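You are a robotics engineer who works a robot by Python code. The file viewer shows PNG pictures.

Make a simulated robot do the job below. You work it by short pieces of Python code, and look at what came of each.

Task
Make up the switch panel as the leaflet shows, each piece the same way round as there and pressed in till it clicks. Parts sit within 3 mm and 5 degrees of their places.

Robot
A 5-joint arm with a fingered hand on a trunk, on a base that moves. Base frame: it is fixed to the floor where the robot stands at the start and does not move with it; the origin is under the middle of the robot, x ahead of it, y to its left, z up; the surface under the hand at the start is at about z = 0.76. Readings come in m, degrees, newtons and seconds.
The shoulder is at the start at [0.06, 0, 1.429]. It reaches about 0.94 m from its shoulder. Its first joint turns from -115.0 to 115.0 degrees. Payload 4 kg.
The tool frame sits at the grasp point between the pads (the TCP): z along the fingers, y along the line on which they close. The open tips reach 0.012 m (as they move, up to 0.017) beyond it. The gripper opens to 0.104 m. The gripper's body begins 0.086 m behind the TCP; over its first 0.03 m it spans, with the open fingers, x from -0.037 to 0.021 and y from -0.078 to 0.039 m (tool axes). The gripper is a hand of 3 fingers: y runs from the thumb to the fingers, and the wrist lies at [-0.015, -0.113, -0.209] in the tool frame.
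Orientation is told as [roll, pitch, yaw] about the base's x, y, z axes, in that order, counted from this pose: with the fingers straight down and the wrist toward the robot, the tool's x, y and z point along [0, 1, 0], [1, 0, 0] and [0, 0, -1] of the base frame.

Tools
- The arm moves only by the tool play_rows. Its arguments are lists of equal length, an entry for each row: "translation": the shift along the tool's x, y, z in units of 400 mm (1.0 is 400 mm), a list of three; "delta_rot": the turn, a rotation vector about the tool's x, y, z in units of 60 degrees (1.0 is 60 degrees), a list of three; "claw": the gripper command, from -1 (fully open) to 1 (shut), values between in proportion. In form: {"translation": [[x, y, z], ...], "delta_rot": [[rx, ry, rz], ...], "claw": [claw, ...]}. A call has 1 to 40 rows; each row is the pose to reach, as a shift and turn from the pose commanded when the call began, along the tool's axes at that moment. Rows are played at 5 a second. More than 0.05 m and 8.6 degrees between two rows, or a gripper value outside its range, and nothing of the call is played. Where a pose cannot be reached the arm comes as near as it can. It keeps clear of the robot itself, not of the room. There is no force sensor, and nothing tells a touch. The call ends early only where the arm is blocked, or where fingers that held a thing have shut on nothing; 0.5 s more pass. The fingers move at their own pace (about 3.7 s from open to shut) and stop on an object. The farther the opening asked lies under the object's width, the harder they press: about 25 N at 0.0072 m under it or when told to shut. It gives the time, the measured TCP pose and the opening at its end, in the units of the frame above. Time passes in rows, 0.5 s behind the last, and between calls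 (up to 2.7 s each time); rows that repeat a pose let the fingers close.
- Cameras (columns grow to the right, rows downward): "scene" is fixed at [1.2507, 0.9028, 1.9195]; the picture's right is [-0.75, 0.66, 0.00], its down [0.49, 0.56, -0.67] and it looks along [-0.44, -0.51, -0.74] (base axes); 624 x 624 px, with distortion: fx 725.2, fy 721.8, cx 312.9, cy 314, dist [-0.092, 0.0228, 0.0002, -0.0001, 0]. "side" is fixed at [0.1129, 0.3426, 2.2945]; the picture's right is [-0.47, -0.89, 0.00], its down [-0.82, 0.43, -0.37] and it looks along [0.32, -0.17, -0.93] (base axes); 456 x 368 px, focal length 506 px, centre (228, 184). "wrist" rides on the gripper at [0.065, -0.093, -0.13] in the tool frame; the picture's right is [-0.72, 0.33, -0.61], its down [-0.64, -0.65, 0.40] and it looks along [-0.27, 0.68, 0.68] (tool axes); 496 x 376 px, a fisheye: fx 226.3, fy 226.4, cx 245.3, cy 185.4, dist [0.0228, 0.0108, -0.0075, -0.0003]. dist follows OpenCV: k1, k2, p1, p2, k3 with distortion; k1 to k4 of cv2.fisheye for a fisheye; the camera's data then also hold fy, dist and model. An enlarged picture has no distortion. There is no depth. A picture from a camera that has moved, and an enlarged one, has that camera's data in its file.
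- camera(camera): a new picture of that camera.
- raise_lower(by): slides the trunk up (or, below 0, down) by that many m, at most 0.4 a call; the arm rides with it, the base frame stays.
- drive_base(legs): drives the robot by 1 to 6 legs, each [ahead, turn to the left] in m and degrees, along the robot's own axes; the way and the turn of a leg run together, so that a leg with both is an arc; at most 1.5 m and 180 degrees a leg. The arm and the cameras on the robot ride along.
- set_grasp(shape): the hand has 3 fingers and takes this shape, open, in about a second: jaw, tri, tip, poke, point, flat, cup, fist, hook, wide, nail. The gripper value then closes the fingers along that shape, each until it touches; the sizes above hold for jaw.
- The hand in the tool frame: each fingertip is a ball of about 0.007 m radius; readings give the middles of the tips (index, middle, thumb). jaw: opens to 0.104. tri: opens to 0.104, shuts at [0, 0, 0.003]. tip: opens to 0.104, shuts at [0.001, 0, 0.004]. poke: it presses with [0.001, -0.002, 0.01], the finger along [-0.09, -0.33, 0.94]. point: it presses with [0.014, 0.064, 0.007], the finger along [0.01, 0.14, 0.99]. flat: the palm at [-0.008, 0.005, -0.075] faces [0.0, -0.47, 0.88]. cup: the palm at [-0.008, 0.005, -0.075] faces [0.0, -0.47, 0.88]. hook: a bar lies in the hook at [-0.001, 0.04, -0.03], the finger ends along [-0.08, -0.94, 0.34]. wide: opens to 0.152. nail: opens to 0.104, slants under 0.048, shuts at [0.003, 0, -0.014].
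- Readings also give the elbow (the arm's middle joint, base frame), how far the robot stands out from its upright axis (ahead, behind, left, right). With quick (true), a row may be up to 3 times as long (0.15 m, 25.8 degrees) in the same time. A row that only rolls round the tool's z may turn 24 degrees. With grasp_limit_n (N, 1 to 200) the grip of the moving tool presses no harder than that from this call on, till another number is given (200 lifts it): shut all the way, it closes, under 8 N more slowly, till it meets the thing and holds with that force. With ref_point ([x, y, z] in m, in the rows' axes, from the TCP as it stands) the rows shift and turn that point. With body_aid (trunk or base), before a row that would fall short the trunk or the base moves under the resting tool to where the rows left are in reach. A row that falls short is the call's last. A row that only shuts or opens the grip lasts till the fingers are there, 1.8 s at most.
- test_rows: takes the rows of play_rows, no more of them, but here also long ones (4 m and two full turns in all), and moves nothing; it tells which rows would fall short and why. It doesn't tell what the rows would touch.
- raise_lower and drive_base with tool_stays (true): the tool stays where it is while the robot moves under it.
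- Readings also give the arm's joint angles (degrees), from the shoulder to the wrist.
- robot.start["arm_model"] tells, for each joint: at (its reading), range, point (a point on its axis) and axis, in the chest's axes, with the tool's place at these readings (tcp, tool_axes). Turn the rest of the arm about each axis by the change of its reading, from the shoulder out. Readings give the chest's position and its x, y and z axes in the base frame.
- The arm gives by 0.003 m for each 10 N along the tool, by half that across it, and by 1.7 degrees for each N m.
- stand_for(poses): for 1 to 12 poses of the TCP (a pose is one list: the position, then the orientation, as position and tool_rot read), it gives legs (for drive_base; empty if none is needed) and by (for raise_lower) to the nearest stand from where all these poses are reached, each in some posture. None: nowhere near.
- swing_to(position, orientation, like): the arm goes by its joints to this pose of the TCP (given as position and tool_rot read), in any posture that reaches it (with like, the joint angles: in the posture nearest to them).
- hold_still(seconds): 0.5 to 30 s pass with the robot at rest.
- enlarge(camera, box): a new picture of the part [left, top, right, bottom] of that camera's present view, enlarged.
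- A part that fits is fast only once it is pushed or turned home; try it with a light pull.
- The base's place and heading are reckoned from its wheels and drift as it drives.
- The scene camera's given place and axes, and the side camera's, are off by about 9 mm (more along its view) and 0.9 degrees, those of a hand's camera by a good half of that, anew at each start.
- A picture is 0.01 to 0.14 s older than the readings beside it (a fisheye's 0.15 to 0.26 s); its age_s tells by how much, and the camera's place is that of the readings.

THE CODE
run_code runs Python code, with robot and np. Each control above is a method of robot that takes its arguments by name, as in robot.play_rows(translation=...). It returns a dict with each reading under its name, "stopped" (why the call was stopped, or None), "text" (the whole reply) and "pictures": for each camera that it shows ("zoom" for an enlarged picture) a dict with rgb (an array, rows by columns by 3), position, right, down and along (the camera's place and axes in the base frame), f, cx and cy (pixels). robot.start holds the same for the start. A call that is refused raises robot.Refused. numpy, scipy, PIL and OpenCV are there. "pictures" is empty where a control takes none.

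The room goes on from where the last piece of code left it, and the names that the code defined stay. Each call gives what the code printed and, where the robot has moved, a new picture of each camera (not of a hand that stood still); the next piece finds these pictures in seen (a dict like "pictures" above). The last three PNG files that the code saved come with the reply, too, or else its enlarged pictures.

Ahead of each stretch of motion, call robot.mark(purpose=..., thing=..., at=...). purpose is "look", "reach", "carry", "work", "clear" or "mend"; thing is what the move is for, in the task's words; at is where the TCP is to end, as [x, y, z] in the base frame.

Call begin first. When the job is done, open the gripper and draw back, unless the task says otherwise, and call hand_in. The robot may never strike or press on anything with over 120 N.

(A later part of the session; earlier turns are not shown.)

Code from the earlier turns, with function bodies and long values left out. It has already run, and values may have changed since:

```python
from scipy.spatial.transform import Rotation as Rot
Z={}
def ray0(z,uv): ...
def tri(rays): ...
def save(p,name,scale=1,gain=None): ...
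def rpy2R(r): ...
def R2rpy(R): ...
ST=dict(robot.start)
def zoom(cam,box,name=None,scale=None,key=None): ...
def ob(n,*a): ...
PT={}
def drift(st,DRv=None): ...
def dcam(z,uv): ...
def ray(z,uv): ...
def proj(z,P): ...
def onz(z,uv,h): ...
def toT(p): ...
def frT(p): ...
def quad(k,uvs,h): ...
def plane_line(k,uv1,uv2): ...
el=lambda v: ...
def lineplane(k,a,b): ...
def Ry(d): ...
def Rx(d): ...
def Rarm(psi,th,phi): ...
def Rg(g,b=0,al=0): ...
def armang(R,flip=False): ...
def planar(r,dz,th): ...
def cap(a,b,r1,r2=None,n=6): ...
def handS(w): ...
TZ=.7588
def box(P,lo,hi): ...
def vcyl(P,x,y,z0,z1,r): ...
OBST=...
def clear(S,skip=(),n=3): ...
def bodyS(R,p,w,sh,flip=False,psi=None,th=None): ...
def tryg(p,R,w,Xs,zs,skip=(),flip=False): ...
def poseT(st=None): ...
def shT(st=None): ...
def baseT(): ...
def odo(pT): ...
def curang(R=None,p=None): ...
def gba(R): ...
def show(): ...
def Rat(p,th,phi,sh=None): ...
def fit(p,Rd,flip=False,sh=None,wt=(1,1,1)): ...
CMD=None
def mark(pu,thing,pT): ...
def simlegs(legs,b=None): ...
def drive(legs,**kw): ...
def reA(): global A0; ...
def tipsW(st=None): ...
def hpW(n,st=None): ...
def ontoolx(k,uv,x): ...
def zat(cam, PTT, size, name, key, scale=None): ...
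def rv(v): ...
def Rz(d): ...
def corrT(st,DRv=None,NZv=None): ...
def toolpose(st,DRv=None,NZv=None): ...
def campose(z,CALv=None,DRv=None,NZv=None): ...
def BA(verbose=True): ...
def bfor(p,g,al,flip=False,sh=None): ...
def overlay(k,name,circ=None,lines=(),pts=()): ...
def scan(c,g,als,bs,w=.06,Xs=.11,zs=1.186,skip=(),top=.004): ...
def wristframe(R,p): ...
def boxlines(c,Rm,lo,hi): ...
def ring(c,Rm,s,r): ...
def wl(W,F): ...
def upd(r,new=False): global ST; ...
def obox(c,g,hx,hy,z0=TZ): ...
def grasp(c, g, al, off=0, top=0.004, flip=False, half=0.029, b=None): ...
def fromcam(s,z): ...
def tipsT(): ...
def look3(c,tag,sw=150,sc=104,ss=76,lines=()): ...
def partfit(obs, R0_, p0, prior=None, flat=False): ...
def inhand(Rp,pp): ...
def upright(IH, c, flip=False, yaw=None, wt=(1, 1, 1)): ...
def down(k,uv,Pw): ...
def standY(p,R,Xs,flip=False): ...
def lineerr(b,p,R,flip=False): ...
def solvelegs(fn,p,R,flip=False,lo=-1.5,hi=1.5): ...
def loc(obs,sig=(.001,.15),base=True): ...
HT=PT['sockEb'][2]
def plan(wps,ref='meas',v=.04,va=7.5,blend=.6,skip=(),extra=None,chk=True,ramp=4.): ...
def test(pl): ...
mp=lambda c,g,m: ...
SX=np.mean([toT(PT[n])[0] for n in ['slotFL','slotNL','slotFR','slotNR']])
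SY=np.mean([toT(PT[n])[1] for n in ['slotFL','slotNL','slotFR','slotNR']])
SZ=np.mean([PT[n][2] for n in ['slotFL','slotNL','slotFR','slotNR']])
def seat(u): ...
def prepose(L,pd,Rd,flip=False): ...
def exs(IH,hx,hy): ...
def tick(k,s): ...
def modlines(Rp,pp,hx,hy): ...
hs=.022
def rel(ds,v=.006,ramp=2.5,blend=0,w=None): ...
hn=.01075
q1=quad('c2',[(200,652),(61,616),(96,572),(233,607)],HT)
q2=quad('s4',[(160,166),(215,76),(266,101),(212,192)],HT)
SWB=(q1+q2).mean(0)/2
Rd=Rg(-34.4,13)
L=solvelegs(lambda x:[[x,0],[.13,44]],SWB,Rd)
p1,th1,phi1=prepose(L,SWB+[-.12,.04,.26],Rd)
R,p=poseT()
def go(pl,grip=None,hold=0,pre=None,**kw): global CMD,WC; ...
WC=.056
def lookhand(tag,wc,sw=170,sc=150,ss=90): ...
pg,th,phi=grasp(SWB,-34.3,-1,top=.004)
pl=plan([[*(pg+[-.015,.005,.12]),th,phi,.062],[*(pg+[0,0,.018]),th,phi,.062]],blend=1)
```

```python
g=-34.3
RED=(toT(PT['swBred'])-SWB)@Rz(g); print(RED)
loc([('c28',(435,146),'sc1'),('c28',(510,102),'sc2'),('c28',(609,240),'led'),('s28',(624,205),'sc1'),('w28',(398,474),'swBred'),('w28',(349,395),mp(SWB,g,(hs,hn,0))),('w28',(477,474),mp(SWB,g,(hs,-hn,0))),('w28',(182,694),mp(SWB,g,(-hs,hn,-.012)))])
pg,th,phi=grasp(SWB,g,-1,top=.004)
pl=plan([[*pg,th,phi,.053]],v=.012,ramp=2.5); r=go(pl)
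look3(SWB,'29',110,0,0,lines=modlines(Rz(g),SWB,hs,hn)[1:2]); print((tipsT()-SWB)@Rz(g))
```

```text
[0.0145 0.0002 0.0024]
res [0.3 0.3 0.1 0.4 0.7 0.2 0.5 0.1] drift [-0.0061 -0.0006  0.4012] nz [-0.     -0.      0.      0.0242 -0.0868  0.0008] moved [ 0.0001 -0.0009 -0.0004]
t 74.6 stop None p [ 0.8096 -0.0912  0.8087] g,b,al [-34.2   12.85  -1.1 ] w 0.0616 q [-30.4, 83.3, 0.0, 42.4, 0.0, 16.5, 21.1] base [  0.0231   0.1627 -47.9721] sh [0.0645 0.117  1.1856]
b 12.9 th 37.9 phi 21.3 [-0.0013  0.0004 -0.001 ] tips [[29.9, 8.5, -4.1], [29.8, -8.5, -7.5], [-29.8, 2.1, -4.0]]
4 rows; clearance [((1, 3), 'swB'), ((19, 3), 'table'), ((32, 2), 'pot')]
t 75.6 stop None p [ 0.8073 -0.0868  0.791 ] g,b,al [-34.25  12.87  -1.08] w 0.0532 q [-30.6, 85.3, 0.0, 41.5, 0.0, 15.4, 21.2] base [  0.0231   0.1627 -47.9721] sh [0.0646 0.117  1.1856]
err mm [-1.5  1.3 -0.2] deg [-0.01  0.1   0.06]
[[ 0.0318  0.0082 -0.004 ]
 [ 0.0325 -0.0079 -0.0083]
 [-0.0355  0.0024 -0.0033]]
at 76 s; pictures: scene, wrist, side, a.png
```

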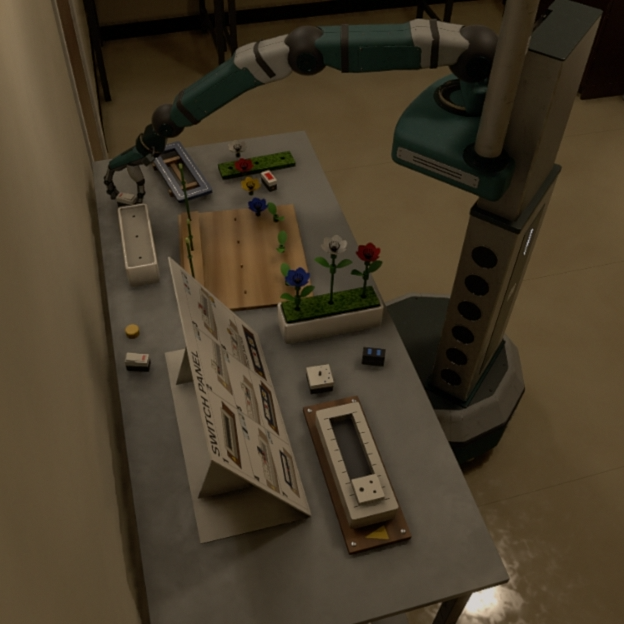

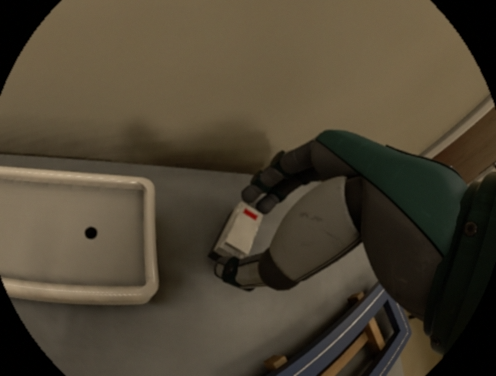

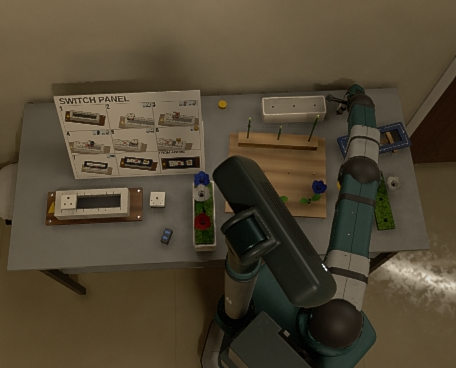

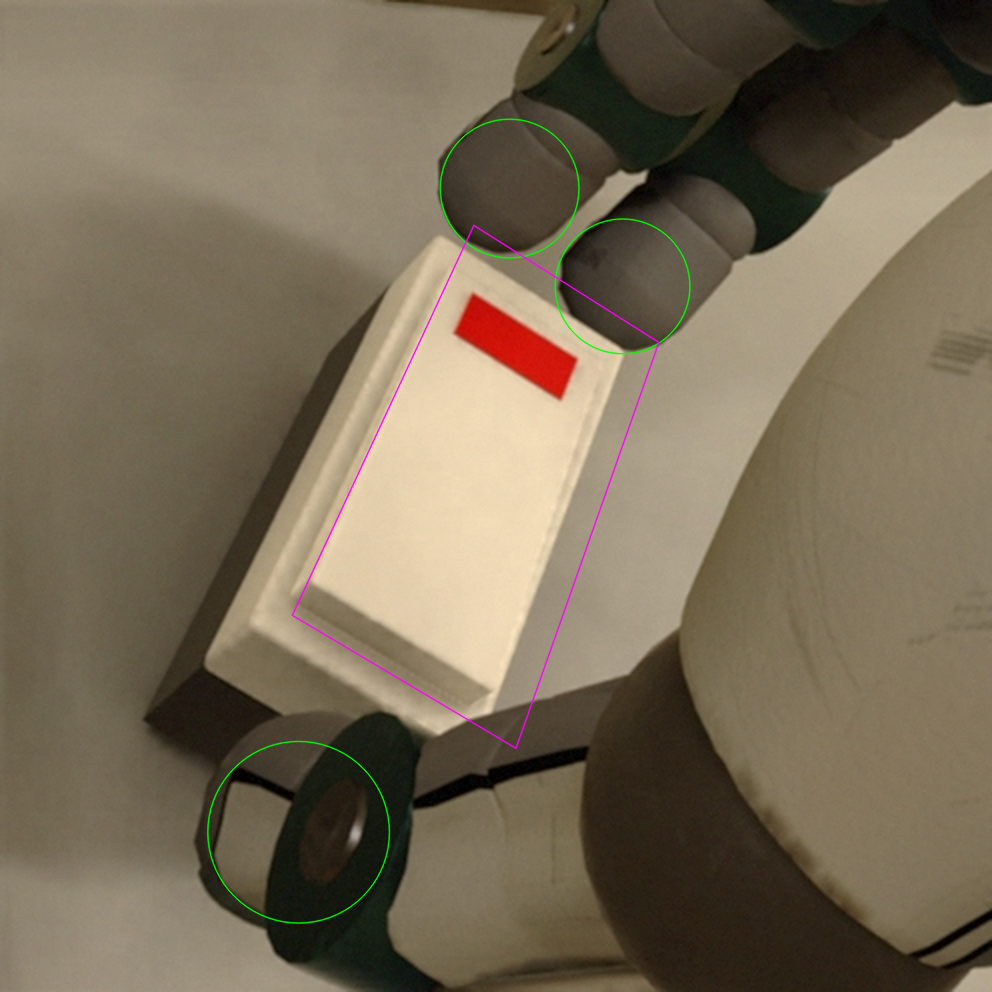

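```python
look3(SWB+[0,0,.045],'29',0,104,76); print([Z[k]['age_s'] for k in ('w29','c29','s29')],ST['read'],ST['camp'])
for k in ('c29','s29'): print(np.round(proj(k,[hpW(n) for n in('sc1','sc2','led')])).tolist())
```

```text
[0.237, 0.116, 0.077] [0.6998, -0.4203, 0.7915] [ 0.6985 -0.42    0.7905]
[[461.0, 222.0], [541.0, 176.0], [645.0, 323.0]]
[[584.0, 267.0], [573.0, 307.0], [232.0, 346.0]]
at 76 s; pictures: b.png, c.png
```

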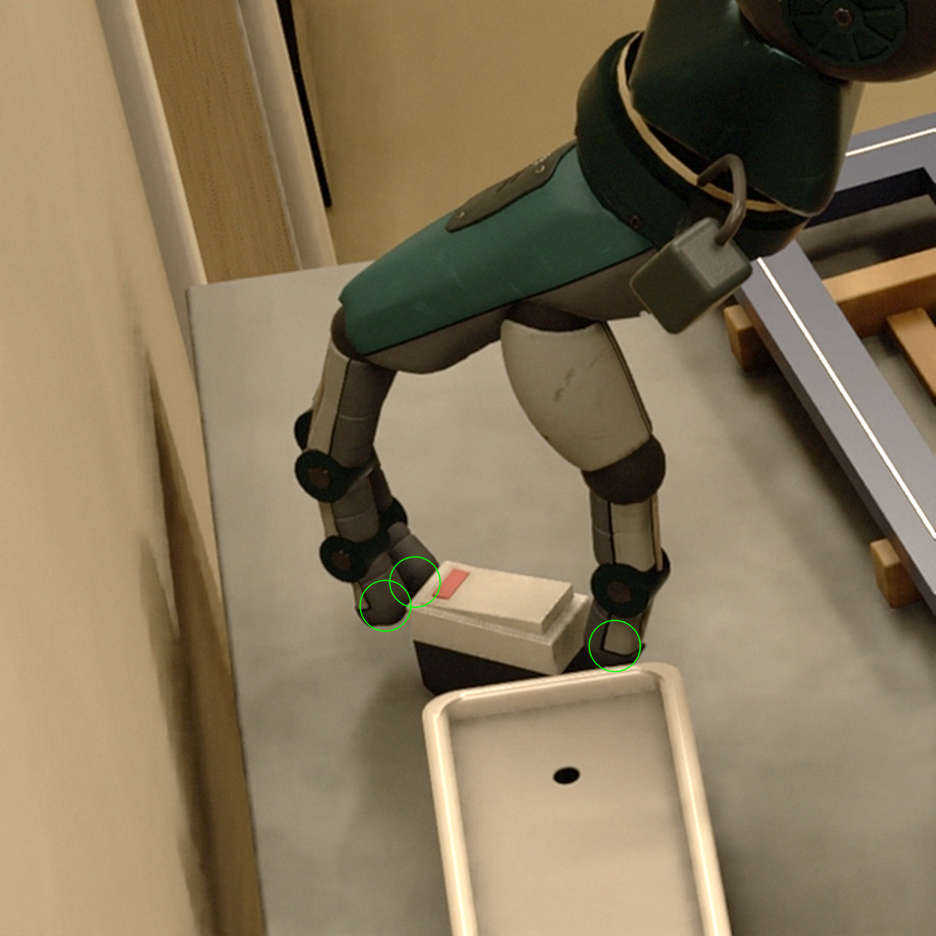

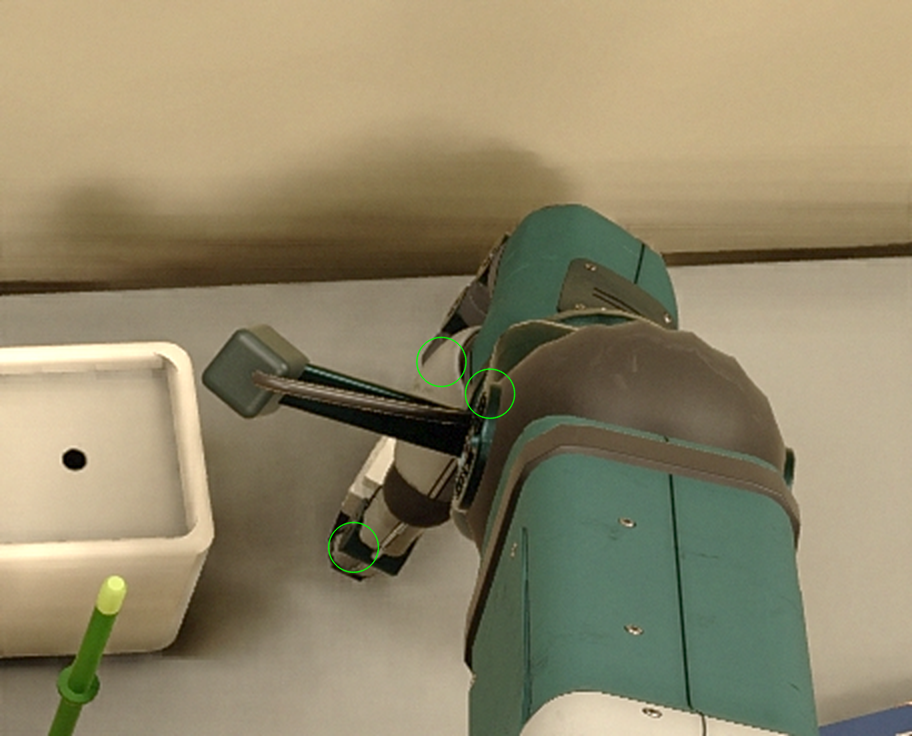

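```python
r=go(rel([[.0008,.0011,-.0006]],ramp=1),grip=.03,grasp_limit_n=14); print(ST['fingertips'])
look3(SWB+[0,0,.0],'30',110,0,0,lines=modlines(Rz(g),SWB,hs,hn)[1:2]); look3(SWB+[0,0,.045],'30',0,104,0,lines=modlines(Rz(g),SWB,hs,hn)[1:2])
```

```text
t 77.0 stop None p [ 0.8082 -0.087   0.7904] g,b,al [-34.16  12.9   -1.06] w 0.0401 q [-30.6, 85.5, 0.0, 41.1, 0.0, 15.5, 21.2] base [  0.0231   0.1627 -47.9721] sh [0.0645 0.117  1.1856]
err mm [-1.4 -0.1 -0.2] deg [0.01 0.07 0.05]
[[0.0058, 0.0264, 0.0041], [-0.0106, 0.028, 0.0042], [0.0007, -0.0279, 0.0037]]
at 77 s; pictures: scene, wrist, side, a.png, b.png
```

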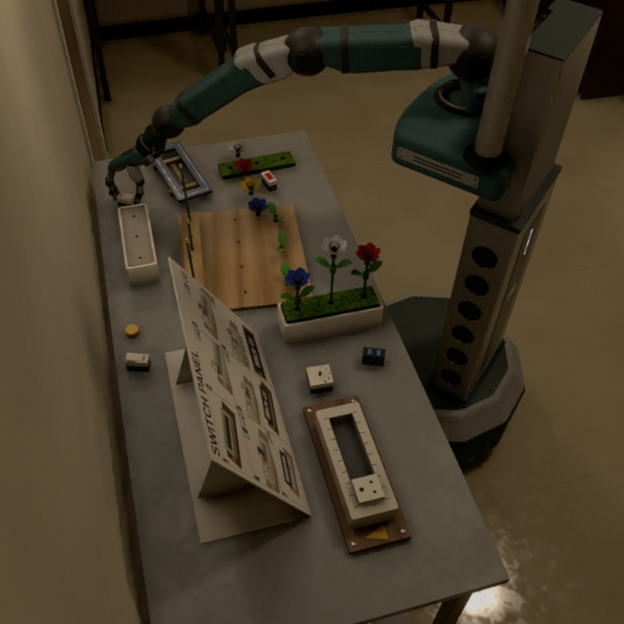

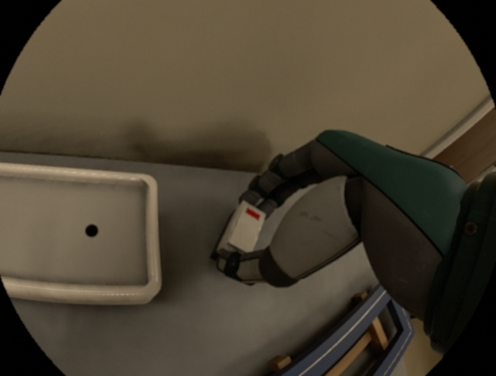

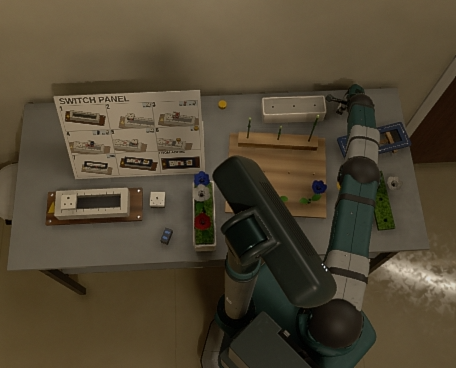

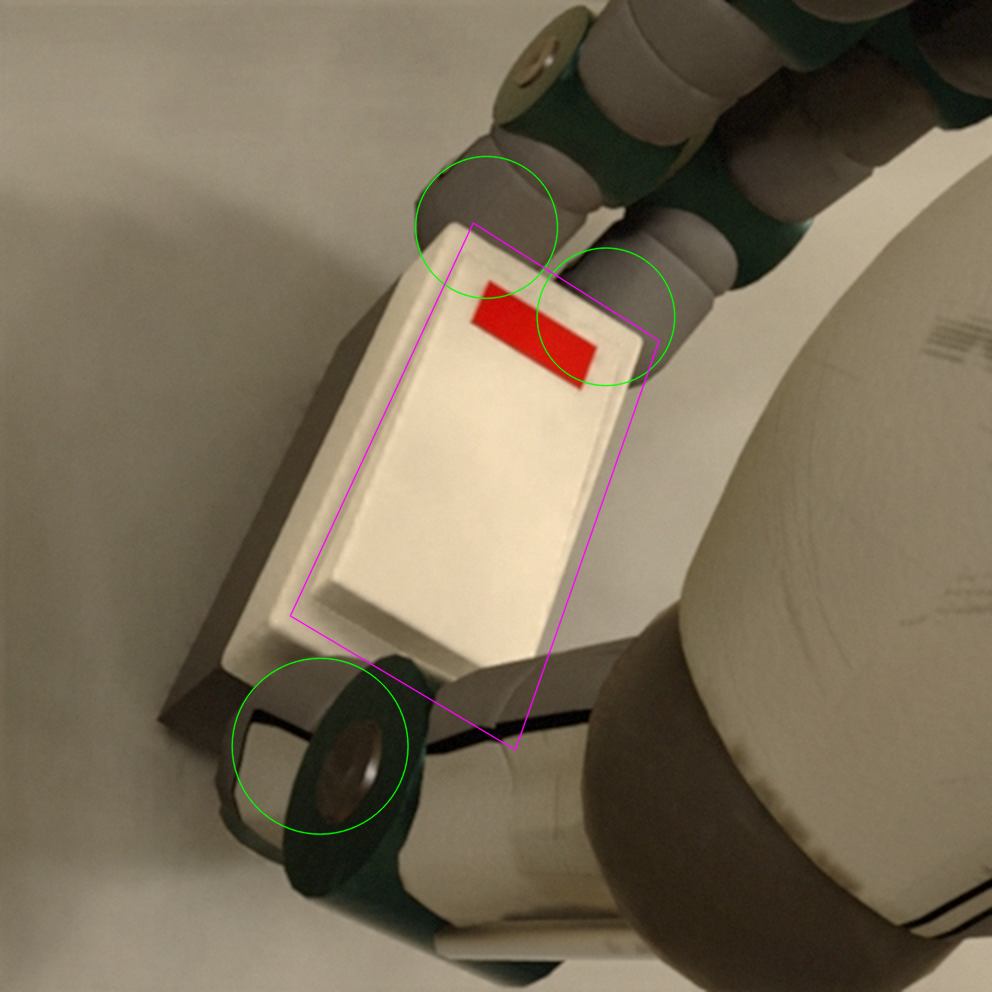

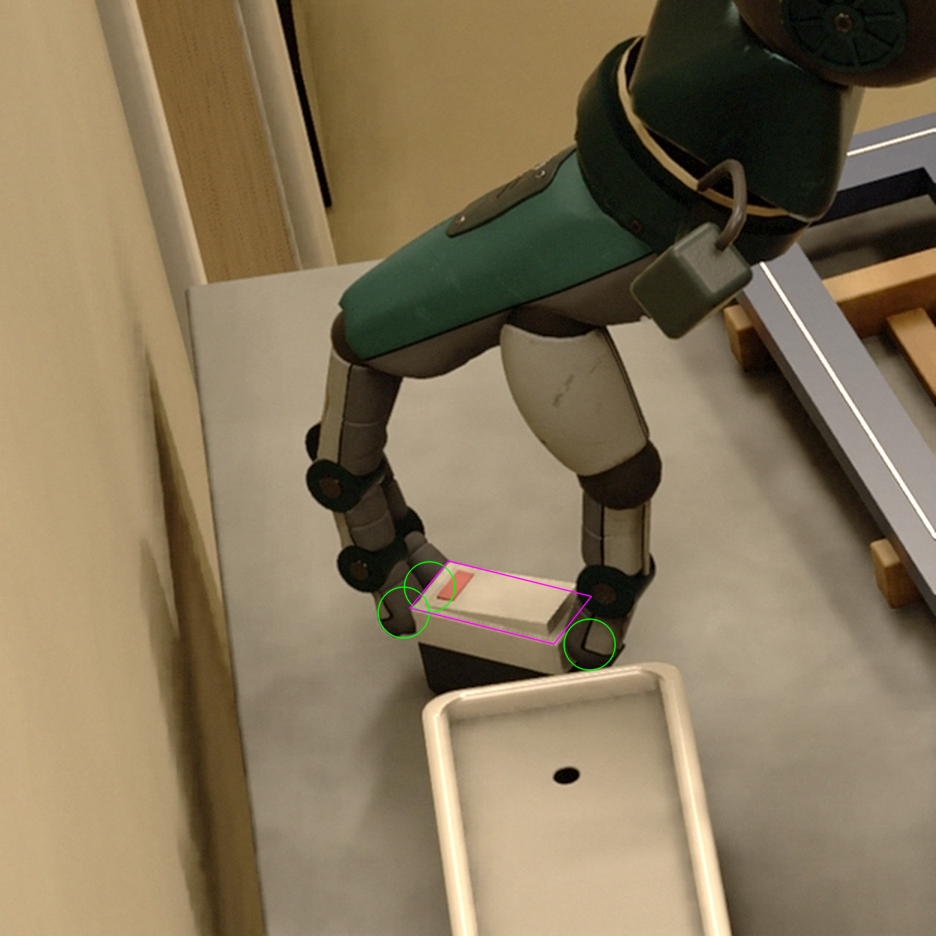

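```python
loc([('c30',(462,219),'sc1'),('c30',(541,173),'sc2')],base=False)
Rp,pp=partfit([('w30',(534,336),RED),('w30',(453,221),(hs,hn,0)),('w30',(644,337),(hs,-hn,0)),('w30',(270,622),(-hs,hn,0)),('w30',(220,665),(-hs,hn,-.012)),('c30',(455,586),RED),('c30',(558,646),(-hs,hn,0))],Rz(g),SWB,flat=True)
IH=inhand(Rp,pp); Rd=IH[0].T; pd=seat(2.5)-Rd@IH[1]
L=solvelegs(lambda x:[[-.08,-36],[x,0]],pd,Rd)
R,p=poseT(); _,th,phi=curang(); OBST.pop('swB')
pl=plan([[*(p+[0,0,.08]),th,phi,WC],[.74,-.04,1.05,th,phi,WC],[.58,.22,1.07,th,phi,WC],[.45,.50,1.07,th,phi,WC]],extra=exs(IH,hs,hn),blend=1); assert test(pl)
mark('carry','rocker switch module',pd); r=go(pl); r=drive(L)
lookhand('31',seat(4),0,130,90)
```

```text
res [0.3 0.2] drift [-0.0061 -0.0006  0.4012] nz [-0.0012 -0.0001  0.0008  0.0126 -0.0336 -0.0029] moved [-0.0011 -0.0006  0.0008]
t 77.0 stop None p [ 0.8071 -0.0876  0.7912] g,b,al [-34.16  12.85  -1.08] w 0.0401 q [-30.6, 85.5, 0.0, 41.1, 0.0, 15.5, 21.2] base [  0.0231   0.1627 -47.9721] sh [0.0645 0.117  1.1856]
part p [ 0.8064 -0.0878  0.7916] tiltX,tiltY,yaw [ -0.    -0.   -33.78] res mm [0.5 0.4 0.6 0.1 0.  0.2 0.3]
legs [[-0.08, -36.0], [-0.4166, 0.0]] 
 [[ -0.0089   0.2346 -83.9721]
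 [ -0.0527   0.6488 -83.9721]] r 0.4490671843588201 psi 16.446803853105287
25 rows; clearance [((16, 0), 'table'), ((34, 0), 'pot'), ((42, 19), 'flW'), ((43, 0), 'frame')]
t 82.6 stop None p [0.4513 0.503  1.0657] g,b,al [25.17 12.81 -1.08] w 0.0396 q [-90.0, 19.5, 0.0, 115.7, 0.0, 7.0, 21.3] base [  0.0231   0.1627 -47.9721] sh [0.0645 0.1172 1.1856]
err mm [ 1.3  3.  -4.3] deg [-0.    0.01 -0.03]
t 87.0 stop None p [0.5057 0.6613 1.0649] g,b,al [-11.94  13.02  -1.14] w 0.0396 q [-90.0, 19.6, 0.0, 115.6, 0.0, 7.0, 21.3] base [ -0.0386   0.6486 -85.1721] sh [-0.038   0.5882  1.1873]
c [[376.0, 299.0], [503.0, 218.0], [363.0, 234.0], [486.0, 153.0], [911.0, 385.0]]
s [[460.0, 218.0], [433.0, 282.0], [563.0, 241.0], [538.0, 304.0], [42.0, 476.0]]
at 87 s; pictures: scene, wrist, side, b.png, c.png
```

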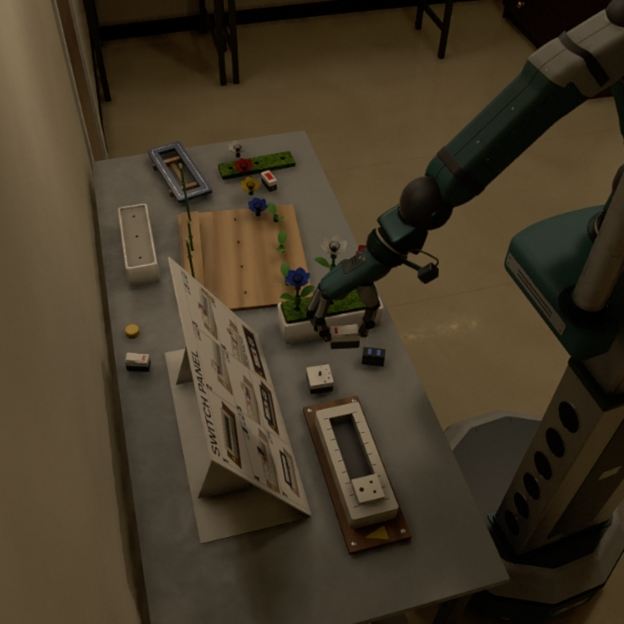

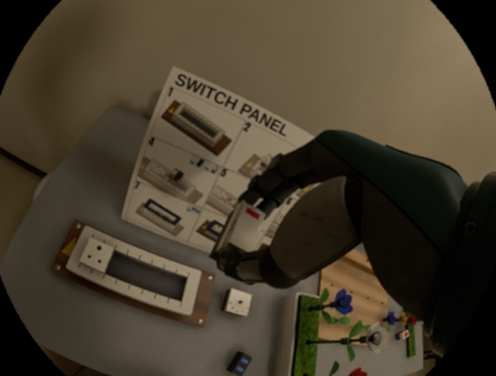

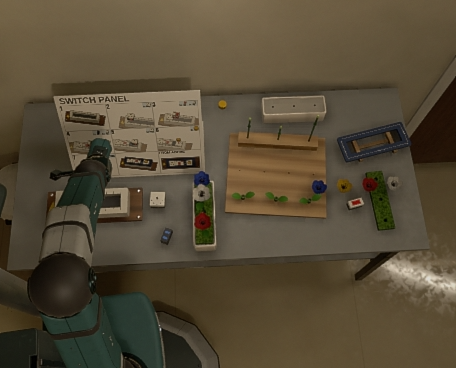

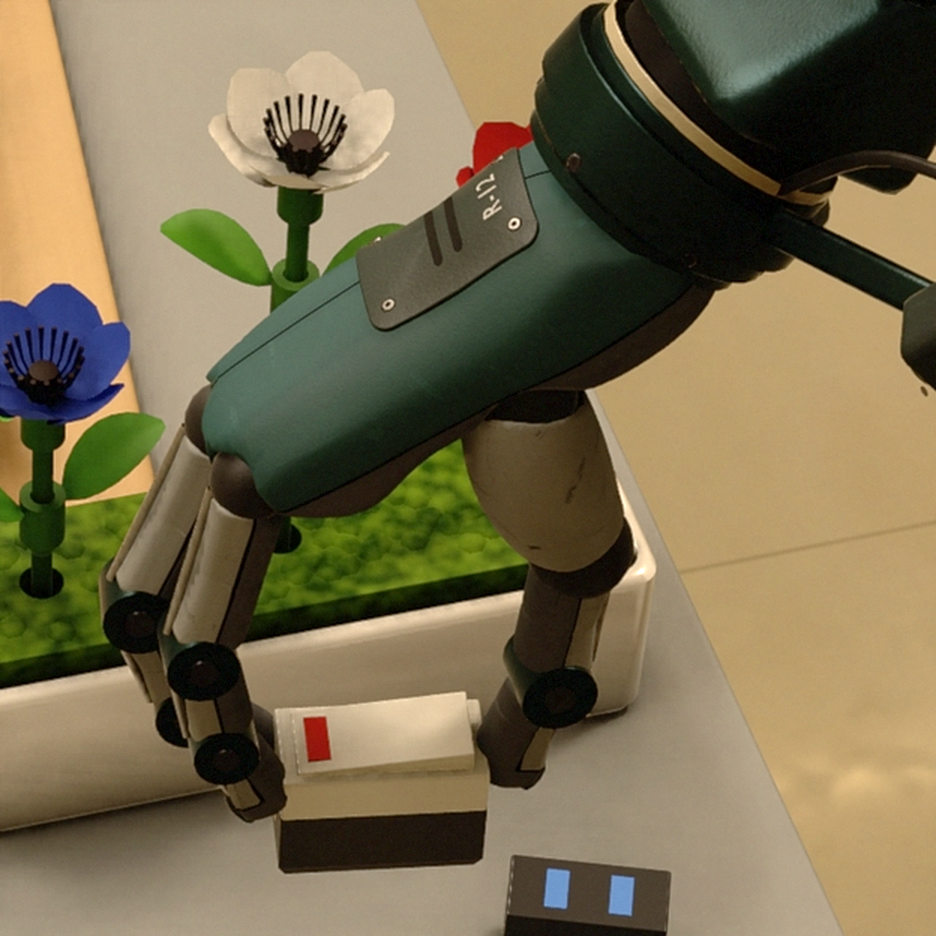

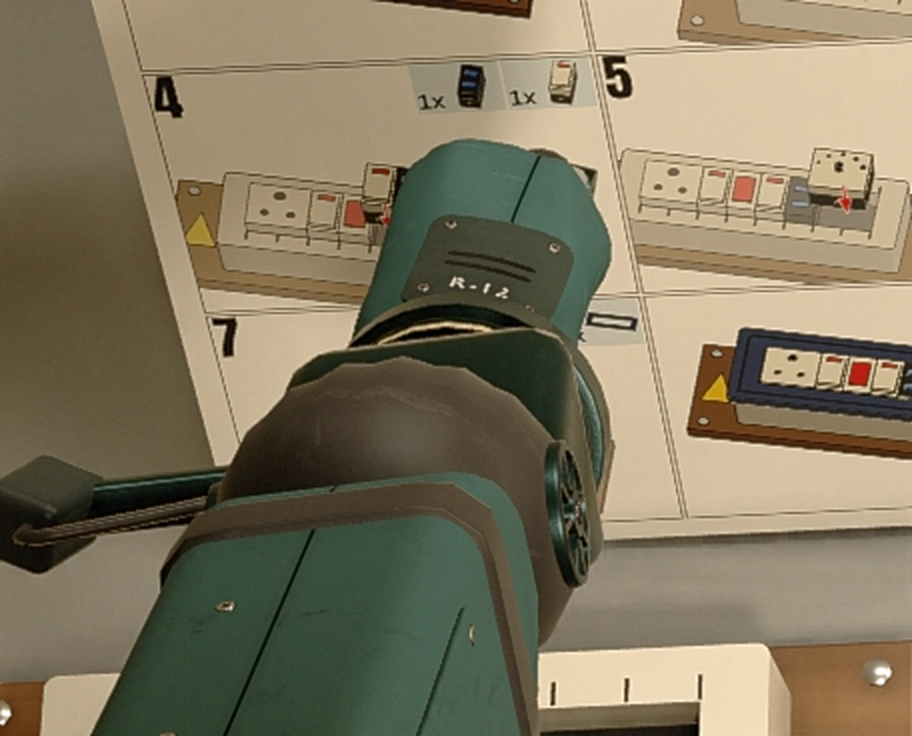

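```python
loc([('c31',(388,304),'sc1'),('c31',(515,224),'sc2'),('c31',(924,391),'led'),('s31',(450,224),'sc1'),('s31',(423,288),'sc2'),('s31',(554,248),'sc3')])
R,p=poseT(); print(p+R@IH[1],np.round(proj('c31',frT(np.array([p+R@(IH[1]+IH[0]@m) for m in [RED,(hs,hn,-.012),(-hs,hn,-.012)]])))))
c=seat(2.5); pd,th,phi=upright(IH,c,yaw=0,wt=(1,1,1.5))
pl=plan([[*(pd+[0,-.015,.12]),th,phi,WC],[*(pd+[0,-.002,.040]),th,phi,WC]],extra=exs(IH,hs,hn),blend=1); assert test(pl)
r=go(pl,hold=1)
def lookpart(tag,hy,sw=120,sc=120,ss=76):
    R,p=poseT(); Rp,pp=R@IH[0],p+R@IH[1]; ln=modlines(Rp,pp,hs,hy)[1:2]; tk=[tick(k,s) for k in range(9) for s in 'FN']
    for cam,s,n,off in (('wrist',sw,'a.png',[0,0,-.015]),('scene',sc,'b.png',R@[0,-.01,-.035]),('side',ss,'c.png',R@[0,0,-.03])):
        if not s: continue
        k=dict(wrist='w',scene='c',side='s')[cam]+tag; zat(cam,pp+off,s,None,k); overlay(k,n,None,ln,tk if cam=='wrist' else ())
    if sw: print('ticks',[(k,s,np.round(proj('w'+tag,frT(tick(k,s)))).astype(int).tolist()) for k in range(9) for s in 'FN' if (abs(proj('w'+tag,frT(tick(k,s)))-496)<496).all()])
lookpart('32',hn)
```

```text
res [0.1 0.3 0.1 0.2 0.2 0.2] drift [-0.0097  0.0037  0.328 ] nz [-0.      0.      0.0001 -0.0129 -0.003  -0.0004] moved [-0.0017  0.0021  0.0001]
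t 87.0 stop None p [0.504  0.6634 1.065 ] g,b,al [-12.01  13.02  -1.13] w 0.0396 q [-90.0, 19.6, 0.0, 115.6, 0.0, 7.0, 21.3] base [ -0.0403   0.6514 -85.2453] sh [-0.0398  0.591   1.1873]
[0.5035 0.663  1.0654] [[312. 739.]
 [279. 821.]
 [482. 813.]]
psi 16.5 th 37.8 phi 21.3 part tiltX,tiltY,yaw [0. 0. 0.]
9 rows; clearance [((8, 8), 'socket'), ((19, 8), 'housing'), ((58, 8), 'plate'), ((128, 4), 'gusset')]
t 89.4 stop None p [0.4946 0.7747 0.8605] g,b,al [-0.53 12.8  -1.17] w 0.0396 q [-101.4, 48.8, 0.0, 110.2, 0.0, -16.7, 21.2] base [ -0.0403   0.6512 -85.1453] sh [-0.0397  0.5915  1.1873]
err mm [ 0.2 -0.1 -0.8] deg [-0.05  0.09  0.04]
ticks [(0, 'F', [74, 146]), (1, 'F', [227, 238]), (2, 'F', [376, 327]), (2, 'N', [175, 719]), (3, 'F', [521, 414]), (3, 'N', [352, 816]), (4, 'F', [662, 498]), (4, 'N', [523, 911]), (5, 'F', [800, 581]), (6, 'F', [935, 661])]
at 89 s; pictures: scene, wrist, side, a.png, b.png, c.png
```

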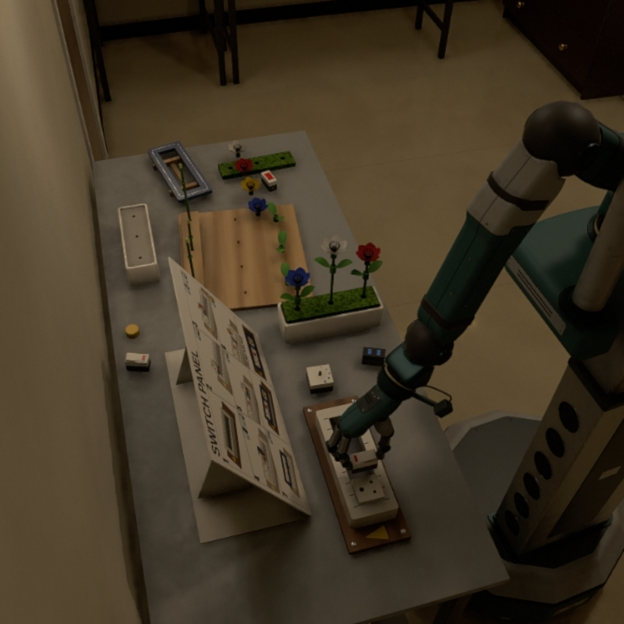

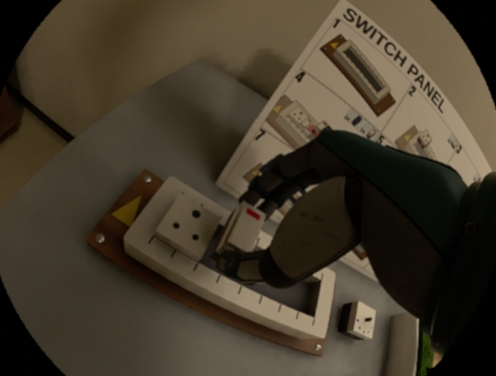

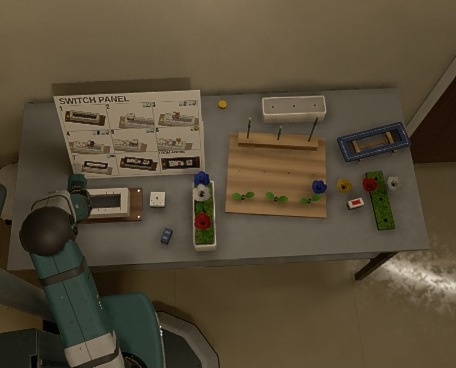

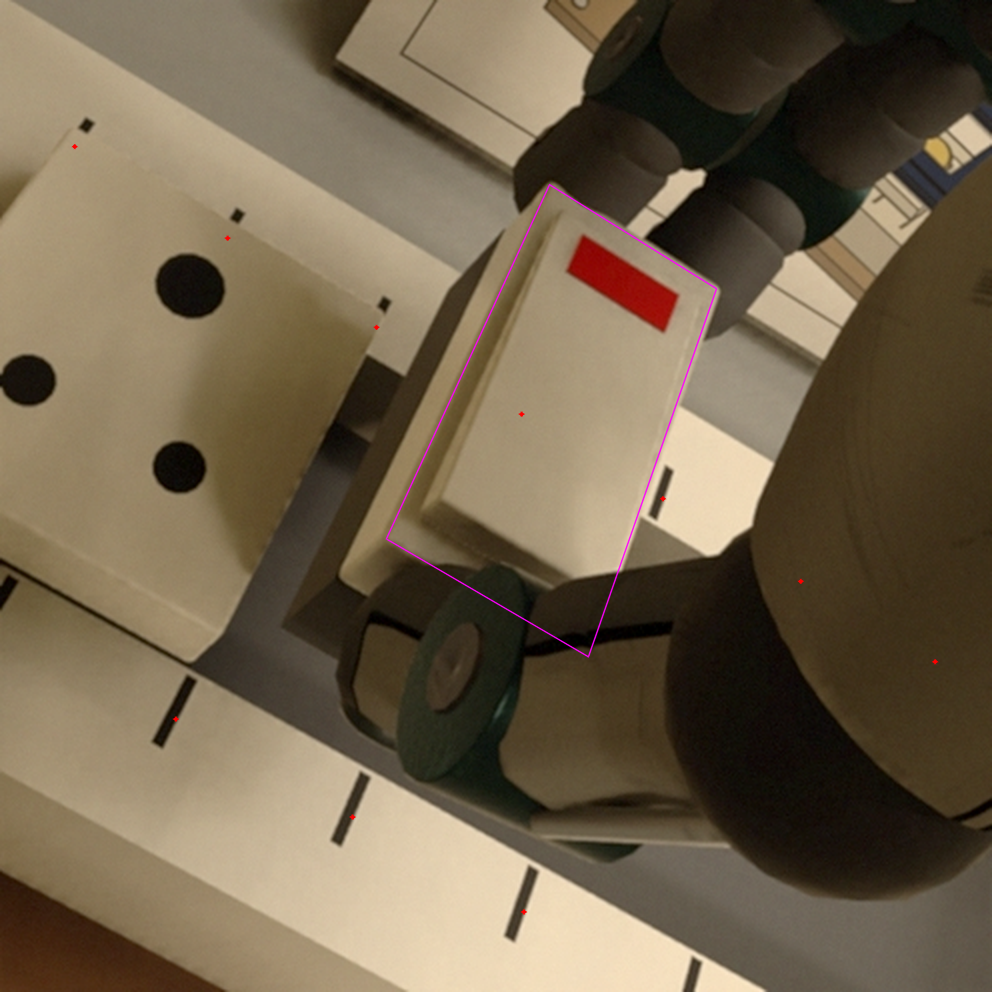

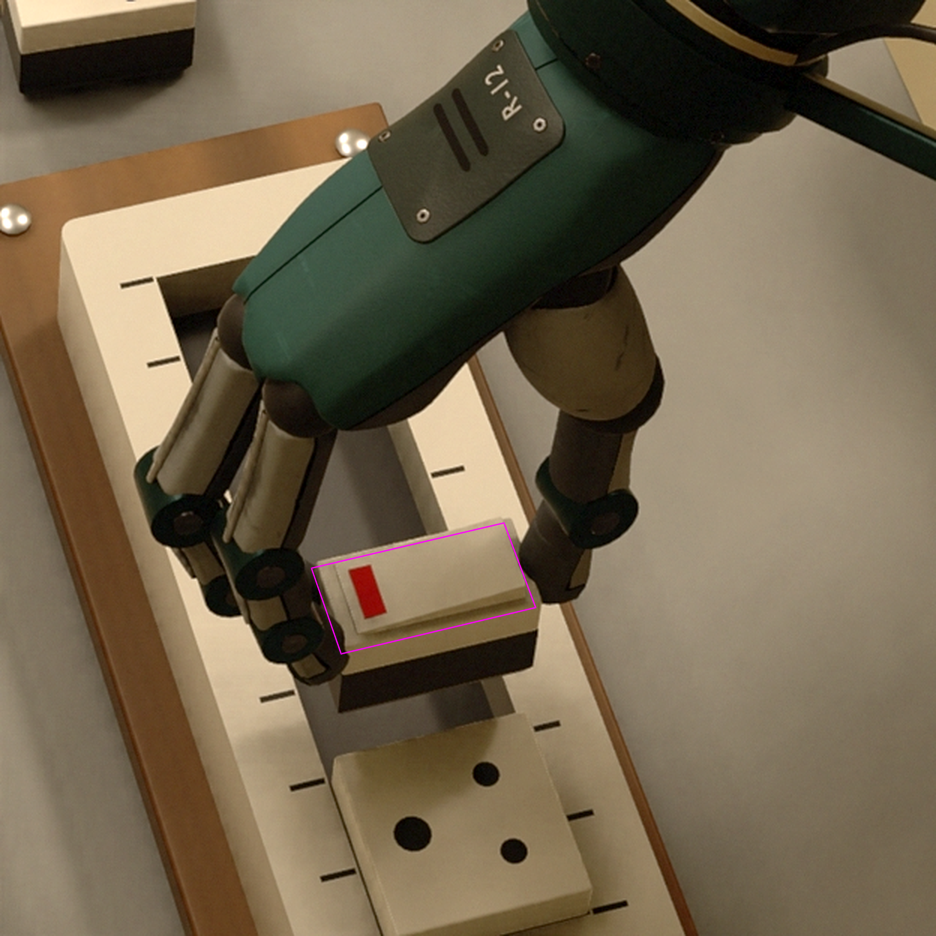

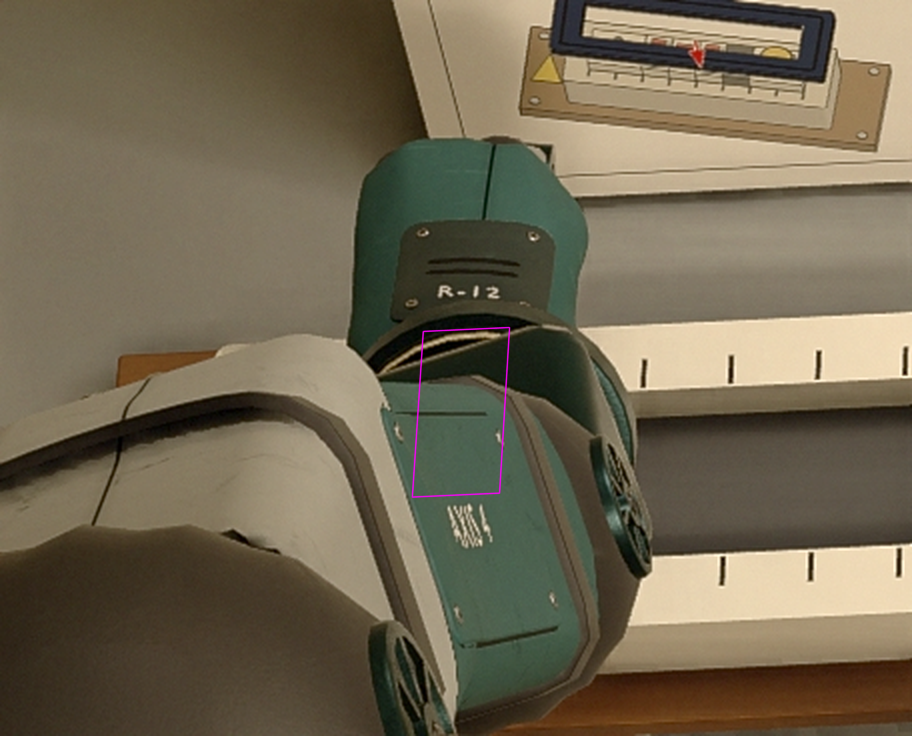

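```python
def onpart(k,uv,Rp,pp,z):
    o,d=ray(k,uv); o=(toT(o)-pp)@Rp; d=toT(d)@Rp; return o+d*(z-o[2])/d[2]
B1=onpart('w30',(157,720),Rp,pp,-.030); B2=onpart('w30',(341,343),Rp,pp,-.030); print(B1,B2)
loc([('c32',(423,216),'sc1'),('c32',(540,125),'sc2'),('c32',(384,136),'sc3'),('s32',(423,232),'sc1'),('s32',(411,303),'sc2'),('s32',(534,237),'sc3'),
('w32',(174,711),tick(2,'N')),('w32',(351,809),tick(3,'N')),('w32',(521,903),tick(4,'N')),('w32',(661,492),tick(4,'F'))])
R,p=poseT(); print(p+R@IH[1])
Rp,pp=partfit([('w32',(622,284),RED),('w32',(551,181),(hs,hn,0)),('w32',(721,287),(hs,-hn,0)),('w32',(387,538),(-hs,hn,0)),('w32',(339,576),(-hs,hn,-.012)),('w32',(281,626),B1),('w32',(447,290),B2),
('c32',(367,591),RED),('c32',(344,653),(hs,hn,0)),('c32',(539,606),(-hs,hn,0)),('c32',(340,676),(hs,hn,-.012)),('c32',(538,629),(-hs,hn,-.012))],R@IH[0],p+R@IH[1])
```

```text
[-0.0215  0.0105 -0.03  ] [ 0.024   0.0105 -0.03  ]
res [0.3 0.2 0.1 0.3 0.4 0.3 0.1 0.1 0.  0.1] drift [-0.0103  0.0042  0.2577] nz [-0.      0.      0.0005  0.0605  0.0745 -0.0002] moved [-0.0006 -0.0005  0.0004]
t 89.4 stop None p [0.494  0.7743 0.8608] g,b,al [-0.6  12.83 -1.27] w 0.0396 q [-101.4, 48.8, 0.0, 110.2, 0.0, -16.7, 21.2] base [ -0.041    0.6513 -85.2157] sh [-0.0405  0.5917  1.1873]
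[0.4935 0.7737 0.8612]
part p [0.4931 0.774  0.862 ] tiltX,tiltY,yaw [-0.16  0.49 -0.65] res mm [0.6 0.3 0.4 0.3 0.2 0.2 0.2 0.7 0.9 0.6 0.4 0.7]
at 89 s; pictures: none, as the robot has not moved
```

```python
pp=(pp+p+R@IH[1])/2; d=c-pp
mark('work','rocker switch module',p+d)
r=go(rel([[d[0],d[1]-.0006,-.008],[d[0],d[1],d[2]+.016],[d[0],d[1],d[2]+.0045]],v=.007),hold=1); print(tipsT())
lookpart('33',hn,120,104,0)
```

```text
t 91.4 stop None p [0.4942 0.7762 0.8276] g,b,al [-0.5  12.98 -1.3 ] w 0.039 q [-101.6, 54.1, 0.0, 107.6, 0.0, -19.3, 21.3] base [ -0.041    0.6513 -85.2157] sh [-0.0409  0.5916  1.1873]
err mm [-0.9 -1.1  1.9] deg [ 0.18  0.23 -0.13]
[[0.521  0.7842 0.8245]
 [0.5198 0.7651 0.8206]
 [0.4667 0.7768 0.8251]]
ticks [(0, 'F', [153, 10]), (1, 'F', [323, 115]), (1, 'N', [76, 523]), (2, 'F', [489, 216]), (2, 'N', [284, 641]), (3, 'F', [650, 315]), (3, 'N', [484, 754]), (4, 'F', [806, 411]), (4, 'N', [678, 864]), (5, 'F', [958, 504]), (5, 'N', [865, 970])]
at 91 s; pictures: scene, wrist, side, a.png, b.png
```

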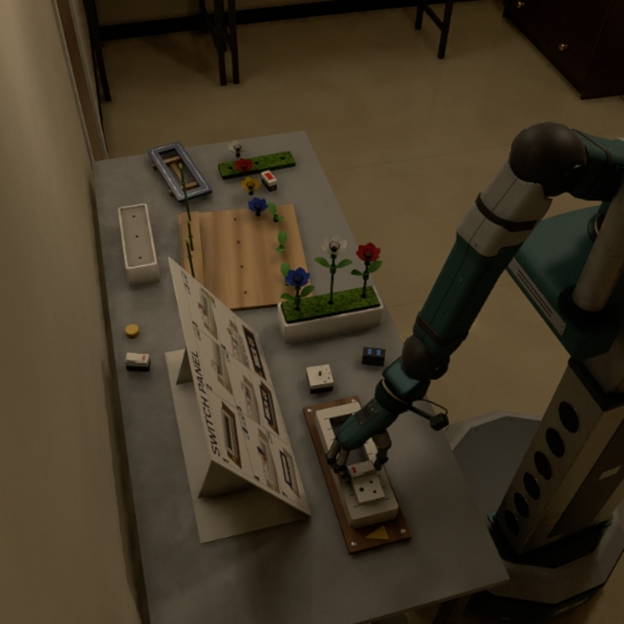

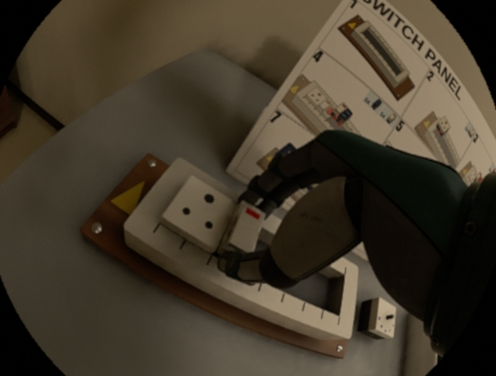

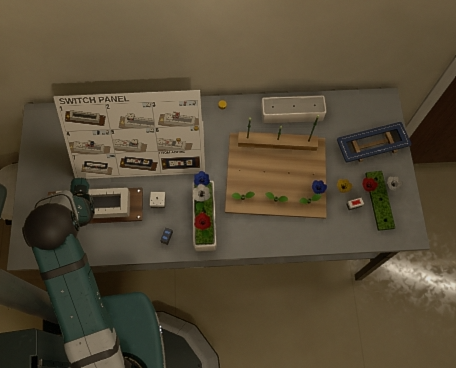

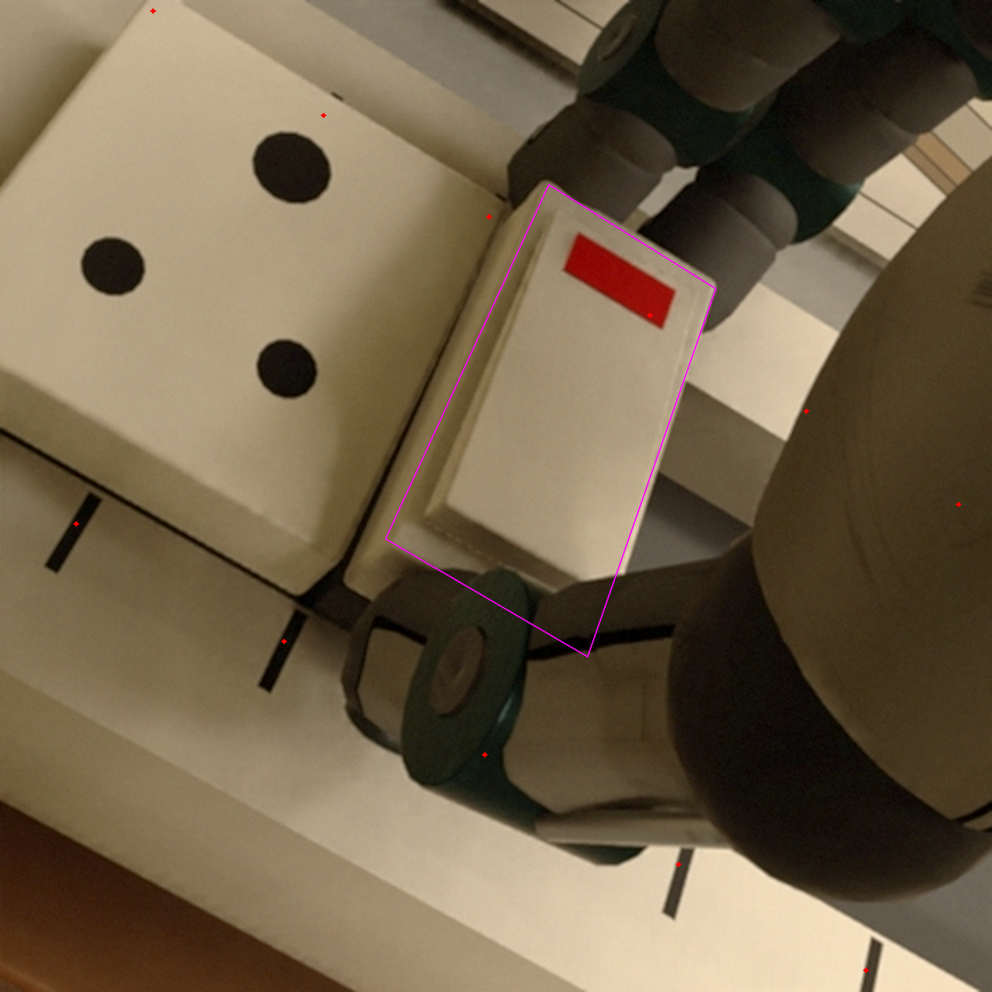

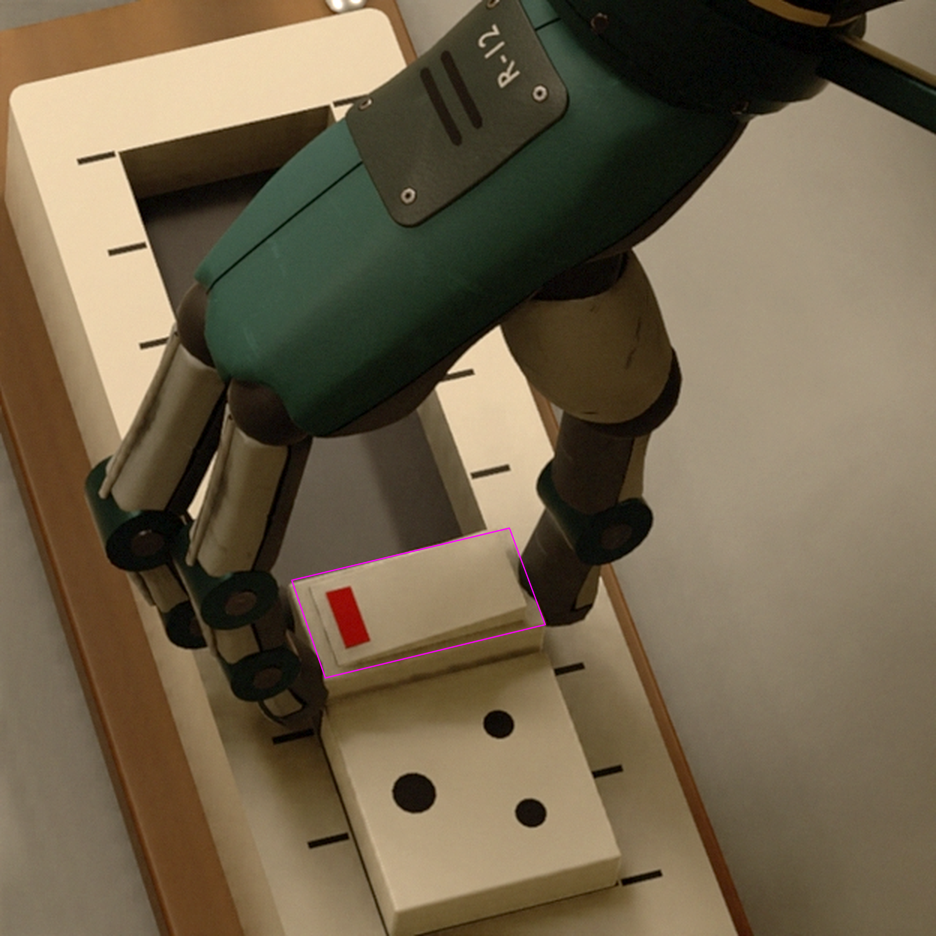

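```python
def presshome(c,extra=0.,dx=0.,dy=0.,over=.008,proud=.007,w=.012):
    R,p=poseT(); Rc=CMD[0]; _,th,phi=curang(*CMD)
    tp=np.array([[.0064,w/2+.007,.0035],[-.0105,w/2+.007,.004],[0,-w/2-.0075,.003]])@Rc.T; low=(tp[:,2]-[.0075,.0075,.0085]).min()
    m=((tp[0]+tp[1])/2+tp[2])/2; q=np.array([c[0]-m[0]+dx,c[1]-m[1]+dy,c[2]+extra-low])
    global WC; WC=.052
    go(plan([[CMD[1][0],CMD[1][1],q[2]+proud,th,phi,.052],[*(q+[0,0,proud+.004]),th,phi,.05]],ref='cmd',v=.018,ramp=1.5,chk=False,blend=.2),pre=.052,grip=w)
    go(plan([[*(q+[0,0,-over]),th,phi,w]],ref='cmd',v=.006,ramp=2,chk=False),hold=1); print('tips',tipsT()-c); return q
pgrip=CMD[1].copy()
q=presshome(c,extra=.0025,dx=.003,dy=.003)
look3(c,'34',120,104,0,lines=modlines(np.eye(3),c,hs,hn)[1:2])
```

```text
t 94.7 stop None p [0.4953 0.7784 0.8487] g,b,al [-0.34 12.92 -1.19] w 0.012 q [-101.7, 50.9, 0.0, 108.7, 0.0, -17.3, 21.2] base [ -0.041    0.6513 -85.2157] sh [-0.0406  0.5918  1.1873]
err mm [-2.  -1.1 -0.3] deg [ 0.12  0.13 -0.12]
t 96.1 stop None p [0.496  0.7792 0.8375] g,b,al [-0.3  12.89 -1.27] w 0.0125 q [-101.8, 52.8, 0.0, 107.6, 0.0, -18.0, 21.3] base [ -0.041    0.6513 -85.2157] sh [-0.042   0.5909  1.1859]
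err mm [-1.3 -0.3  7.4] deg [ 0.1   0.2  -0.08]
tips [[ 0.0148  0.0098  0.0128]
 [ 0.0149 -0.0076  0.0107]
 [-0.0123  0.0033  0.0125]]
at 96 s; pictures: scene, wrist, side, a.png, b.png
```

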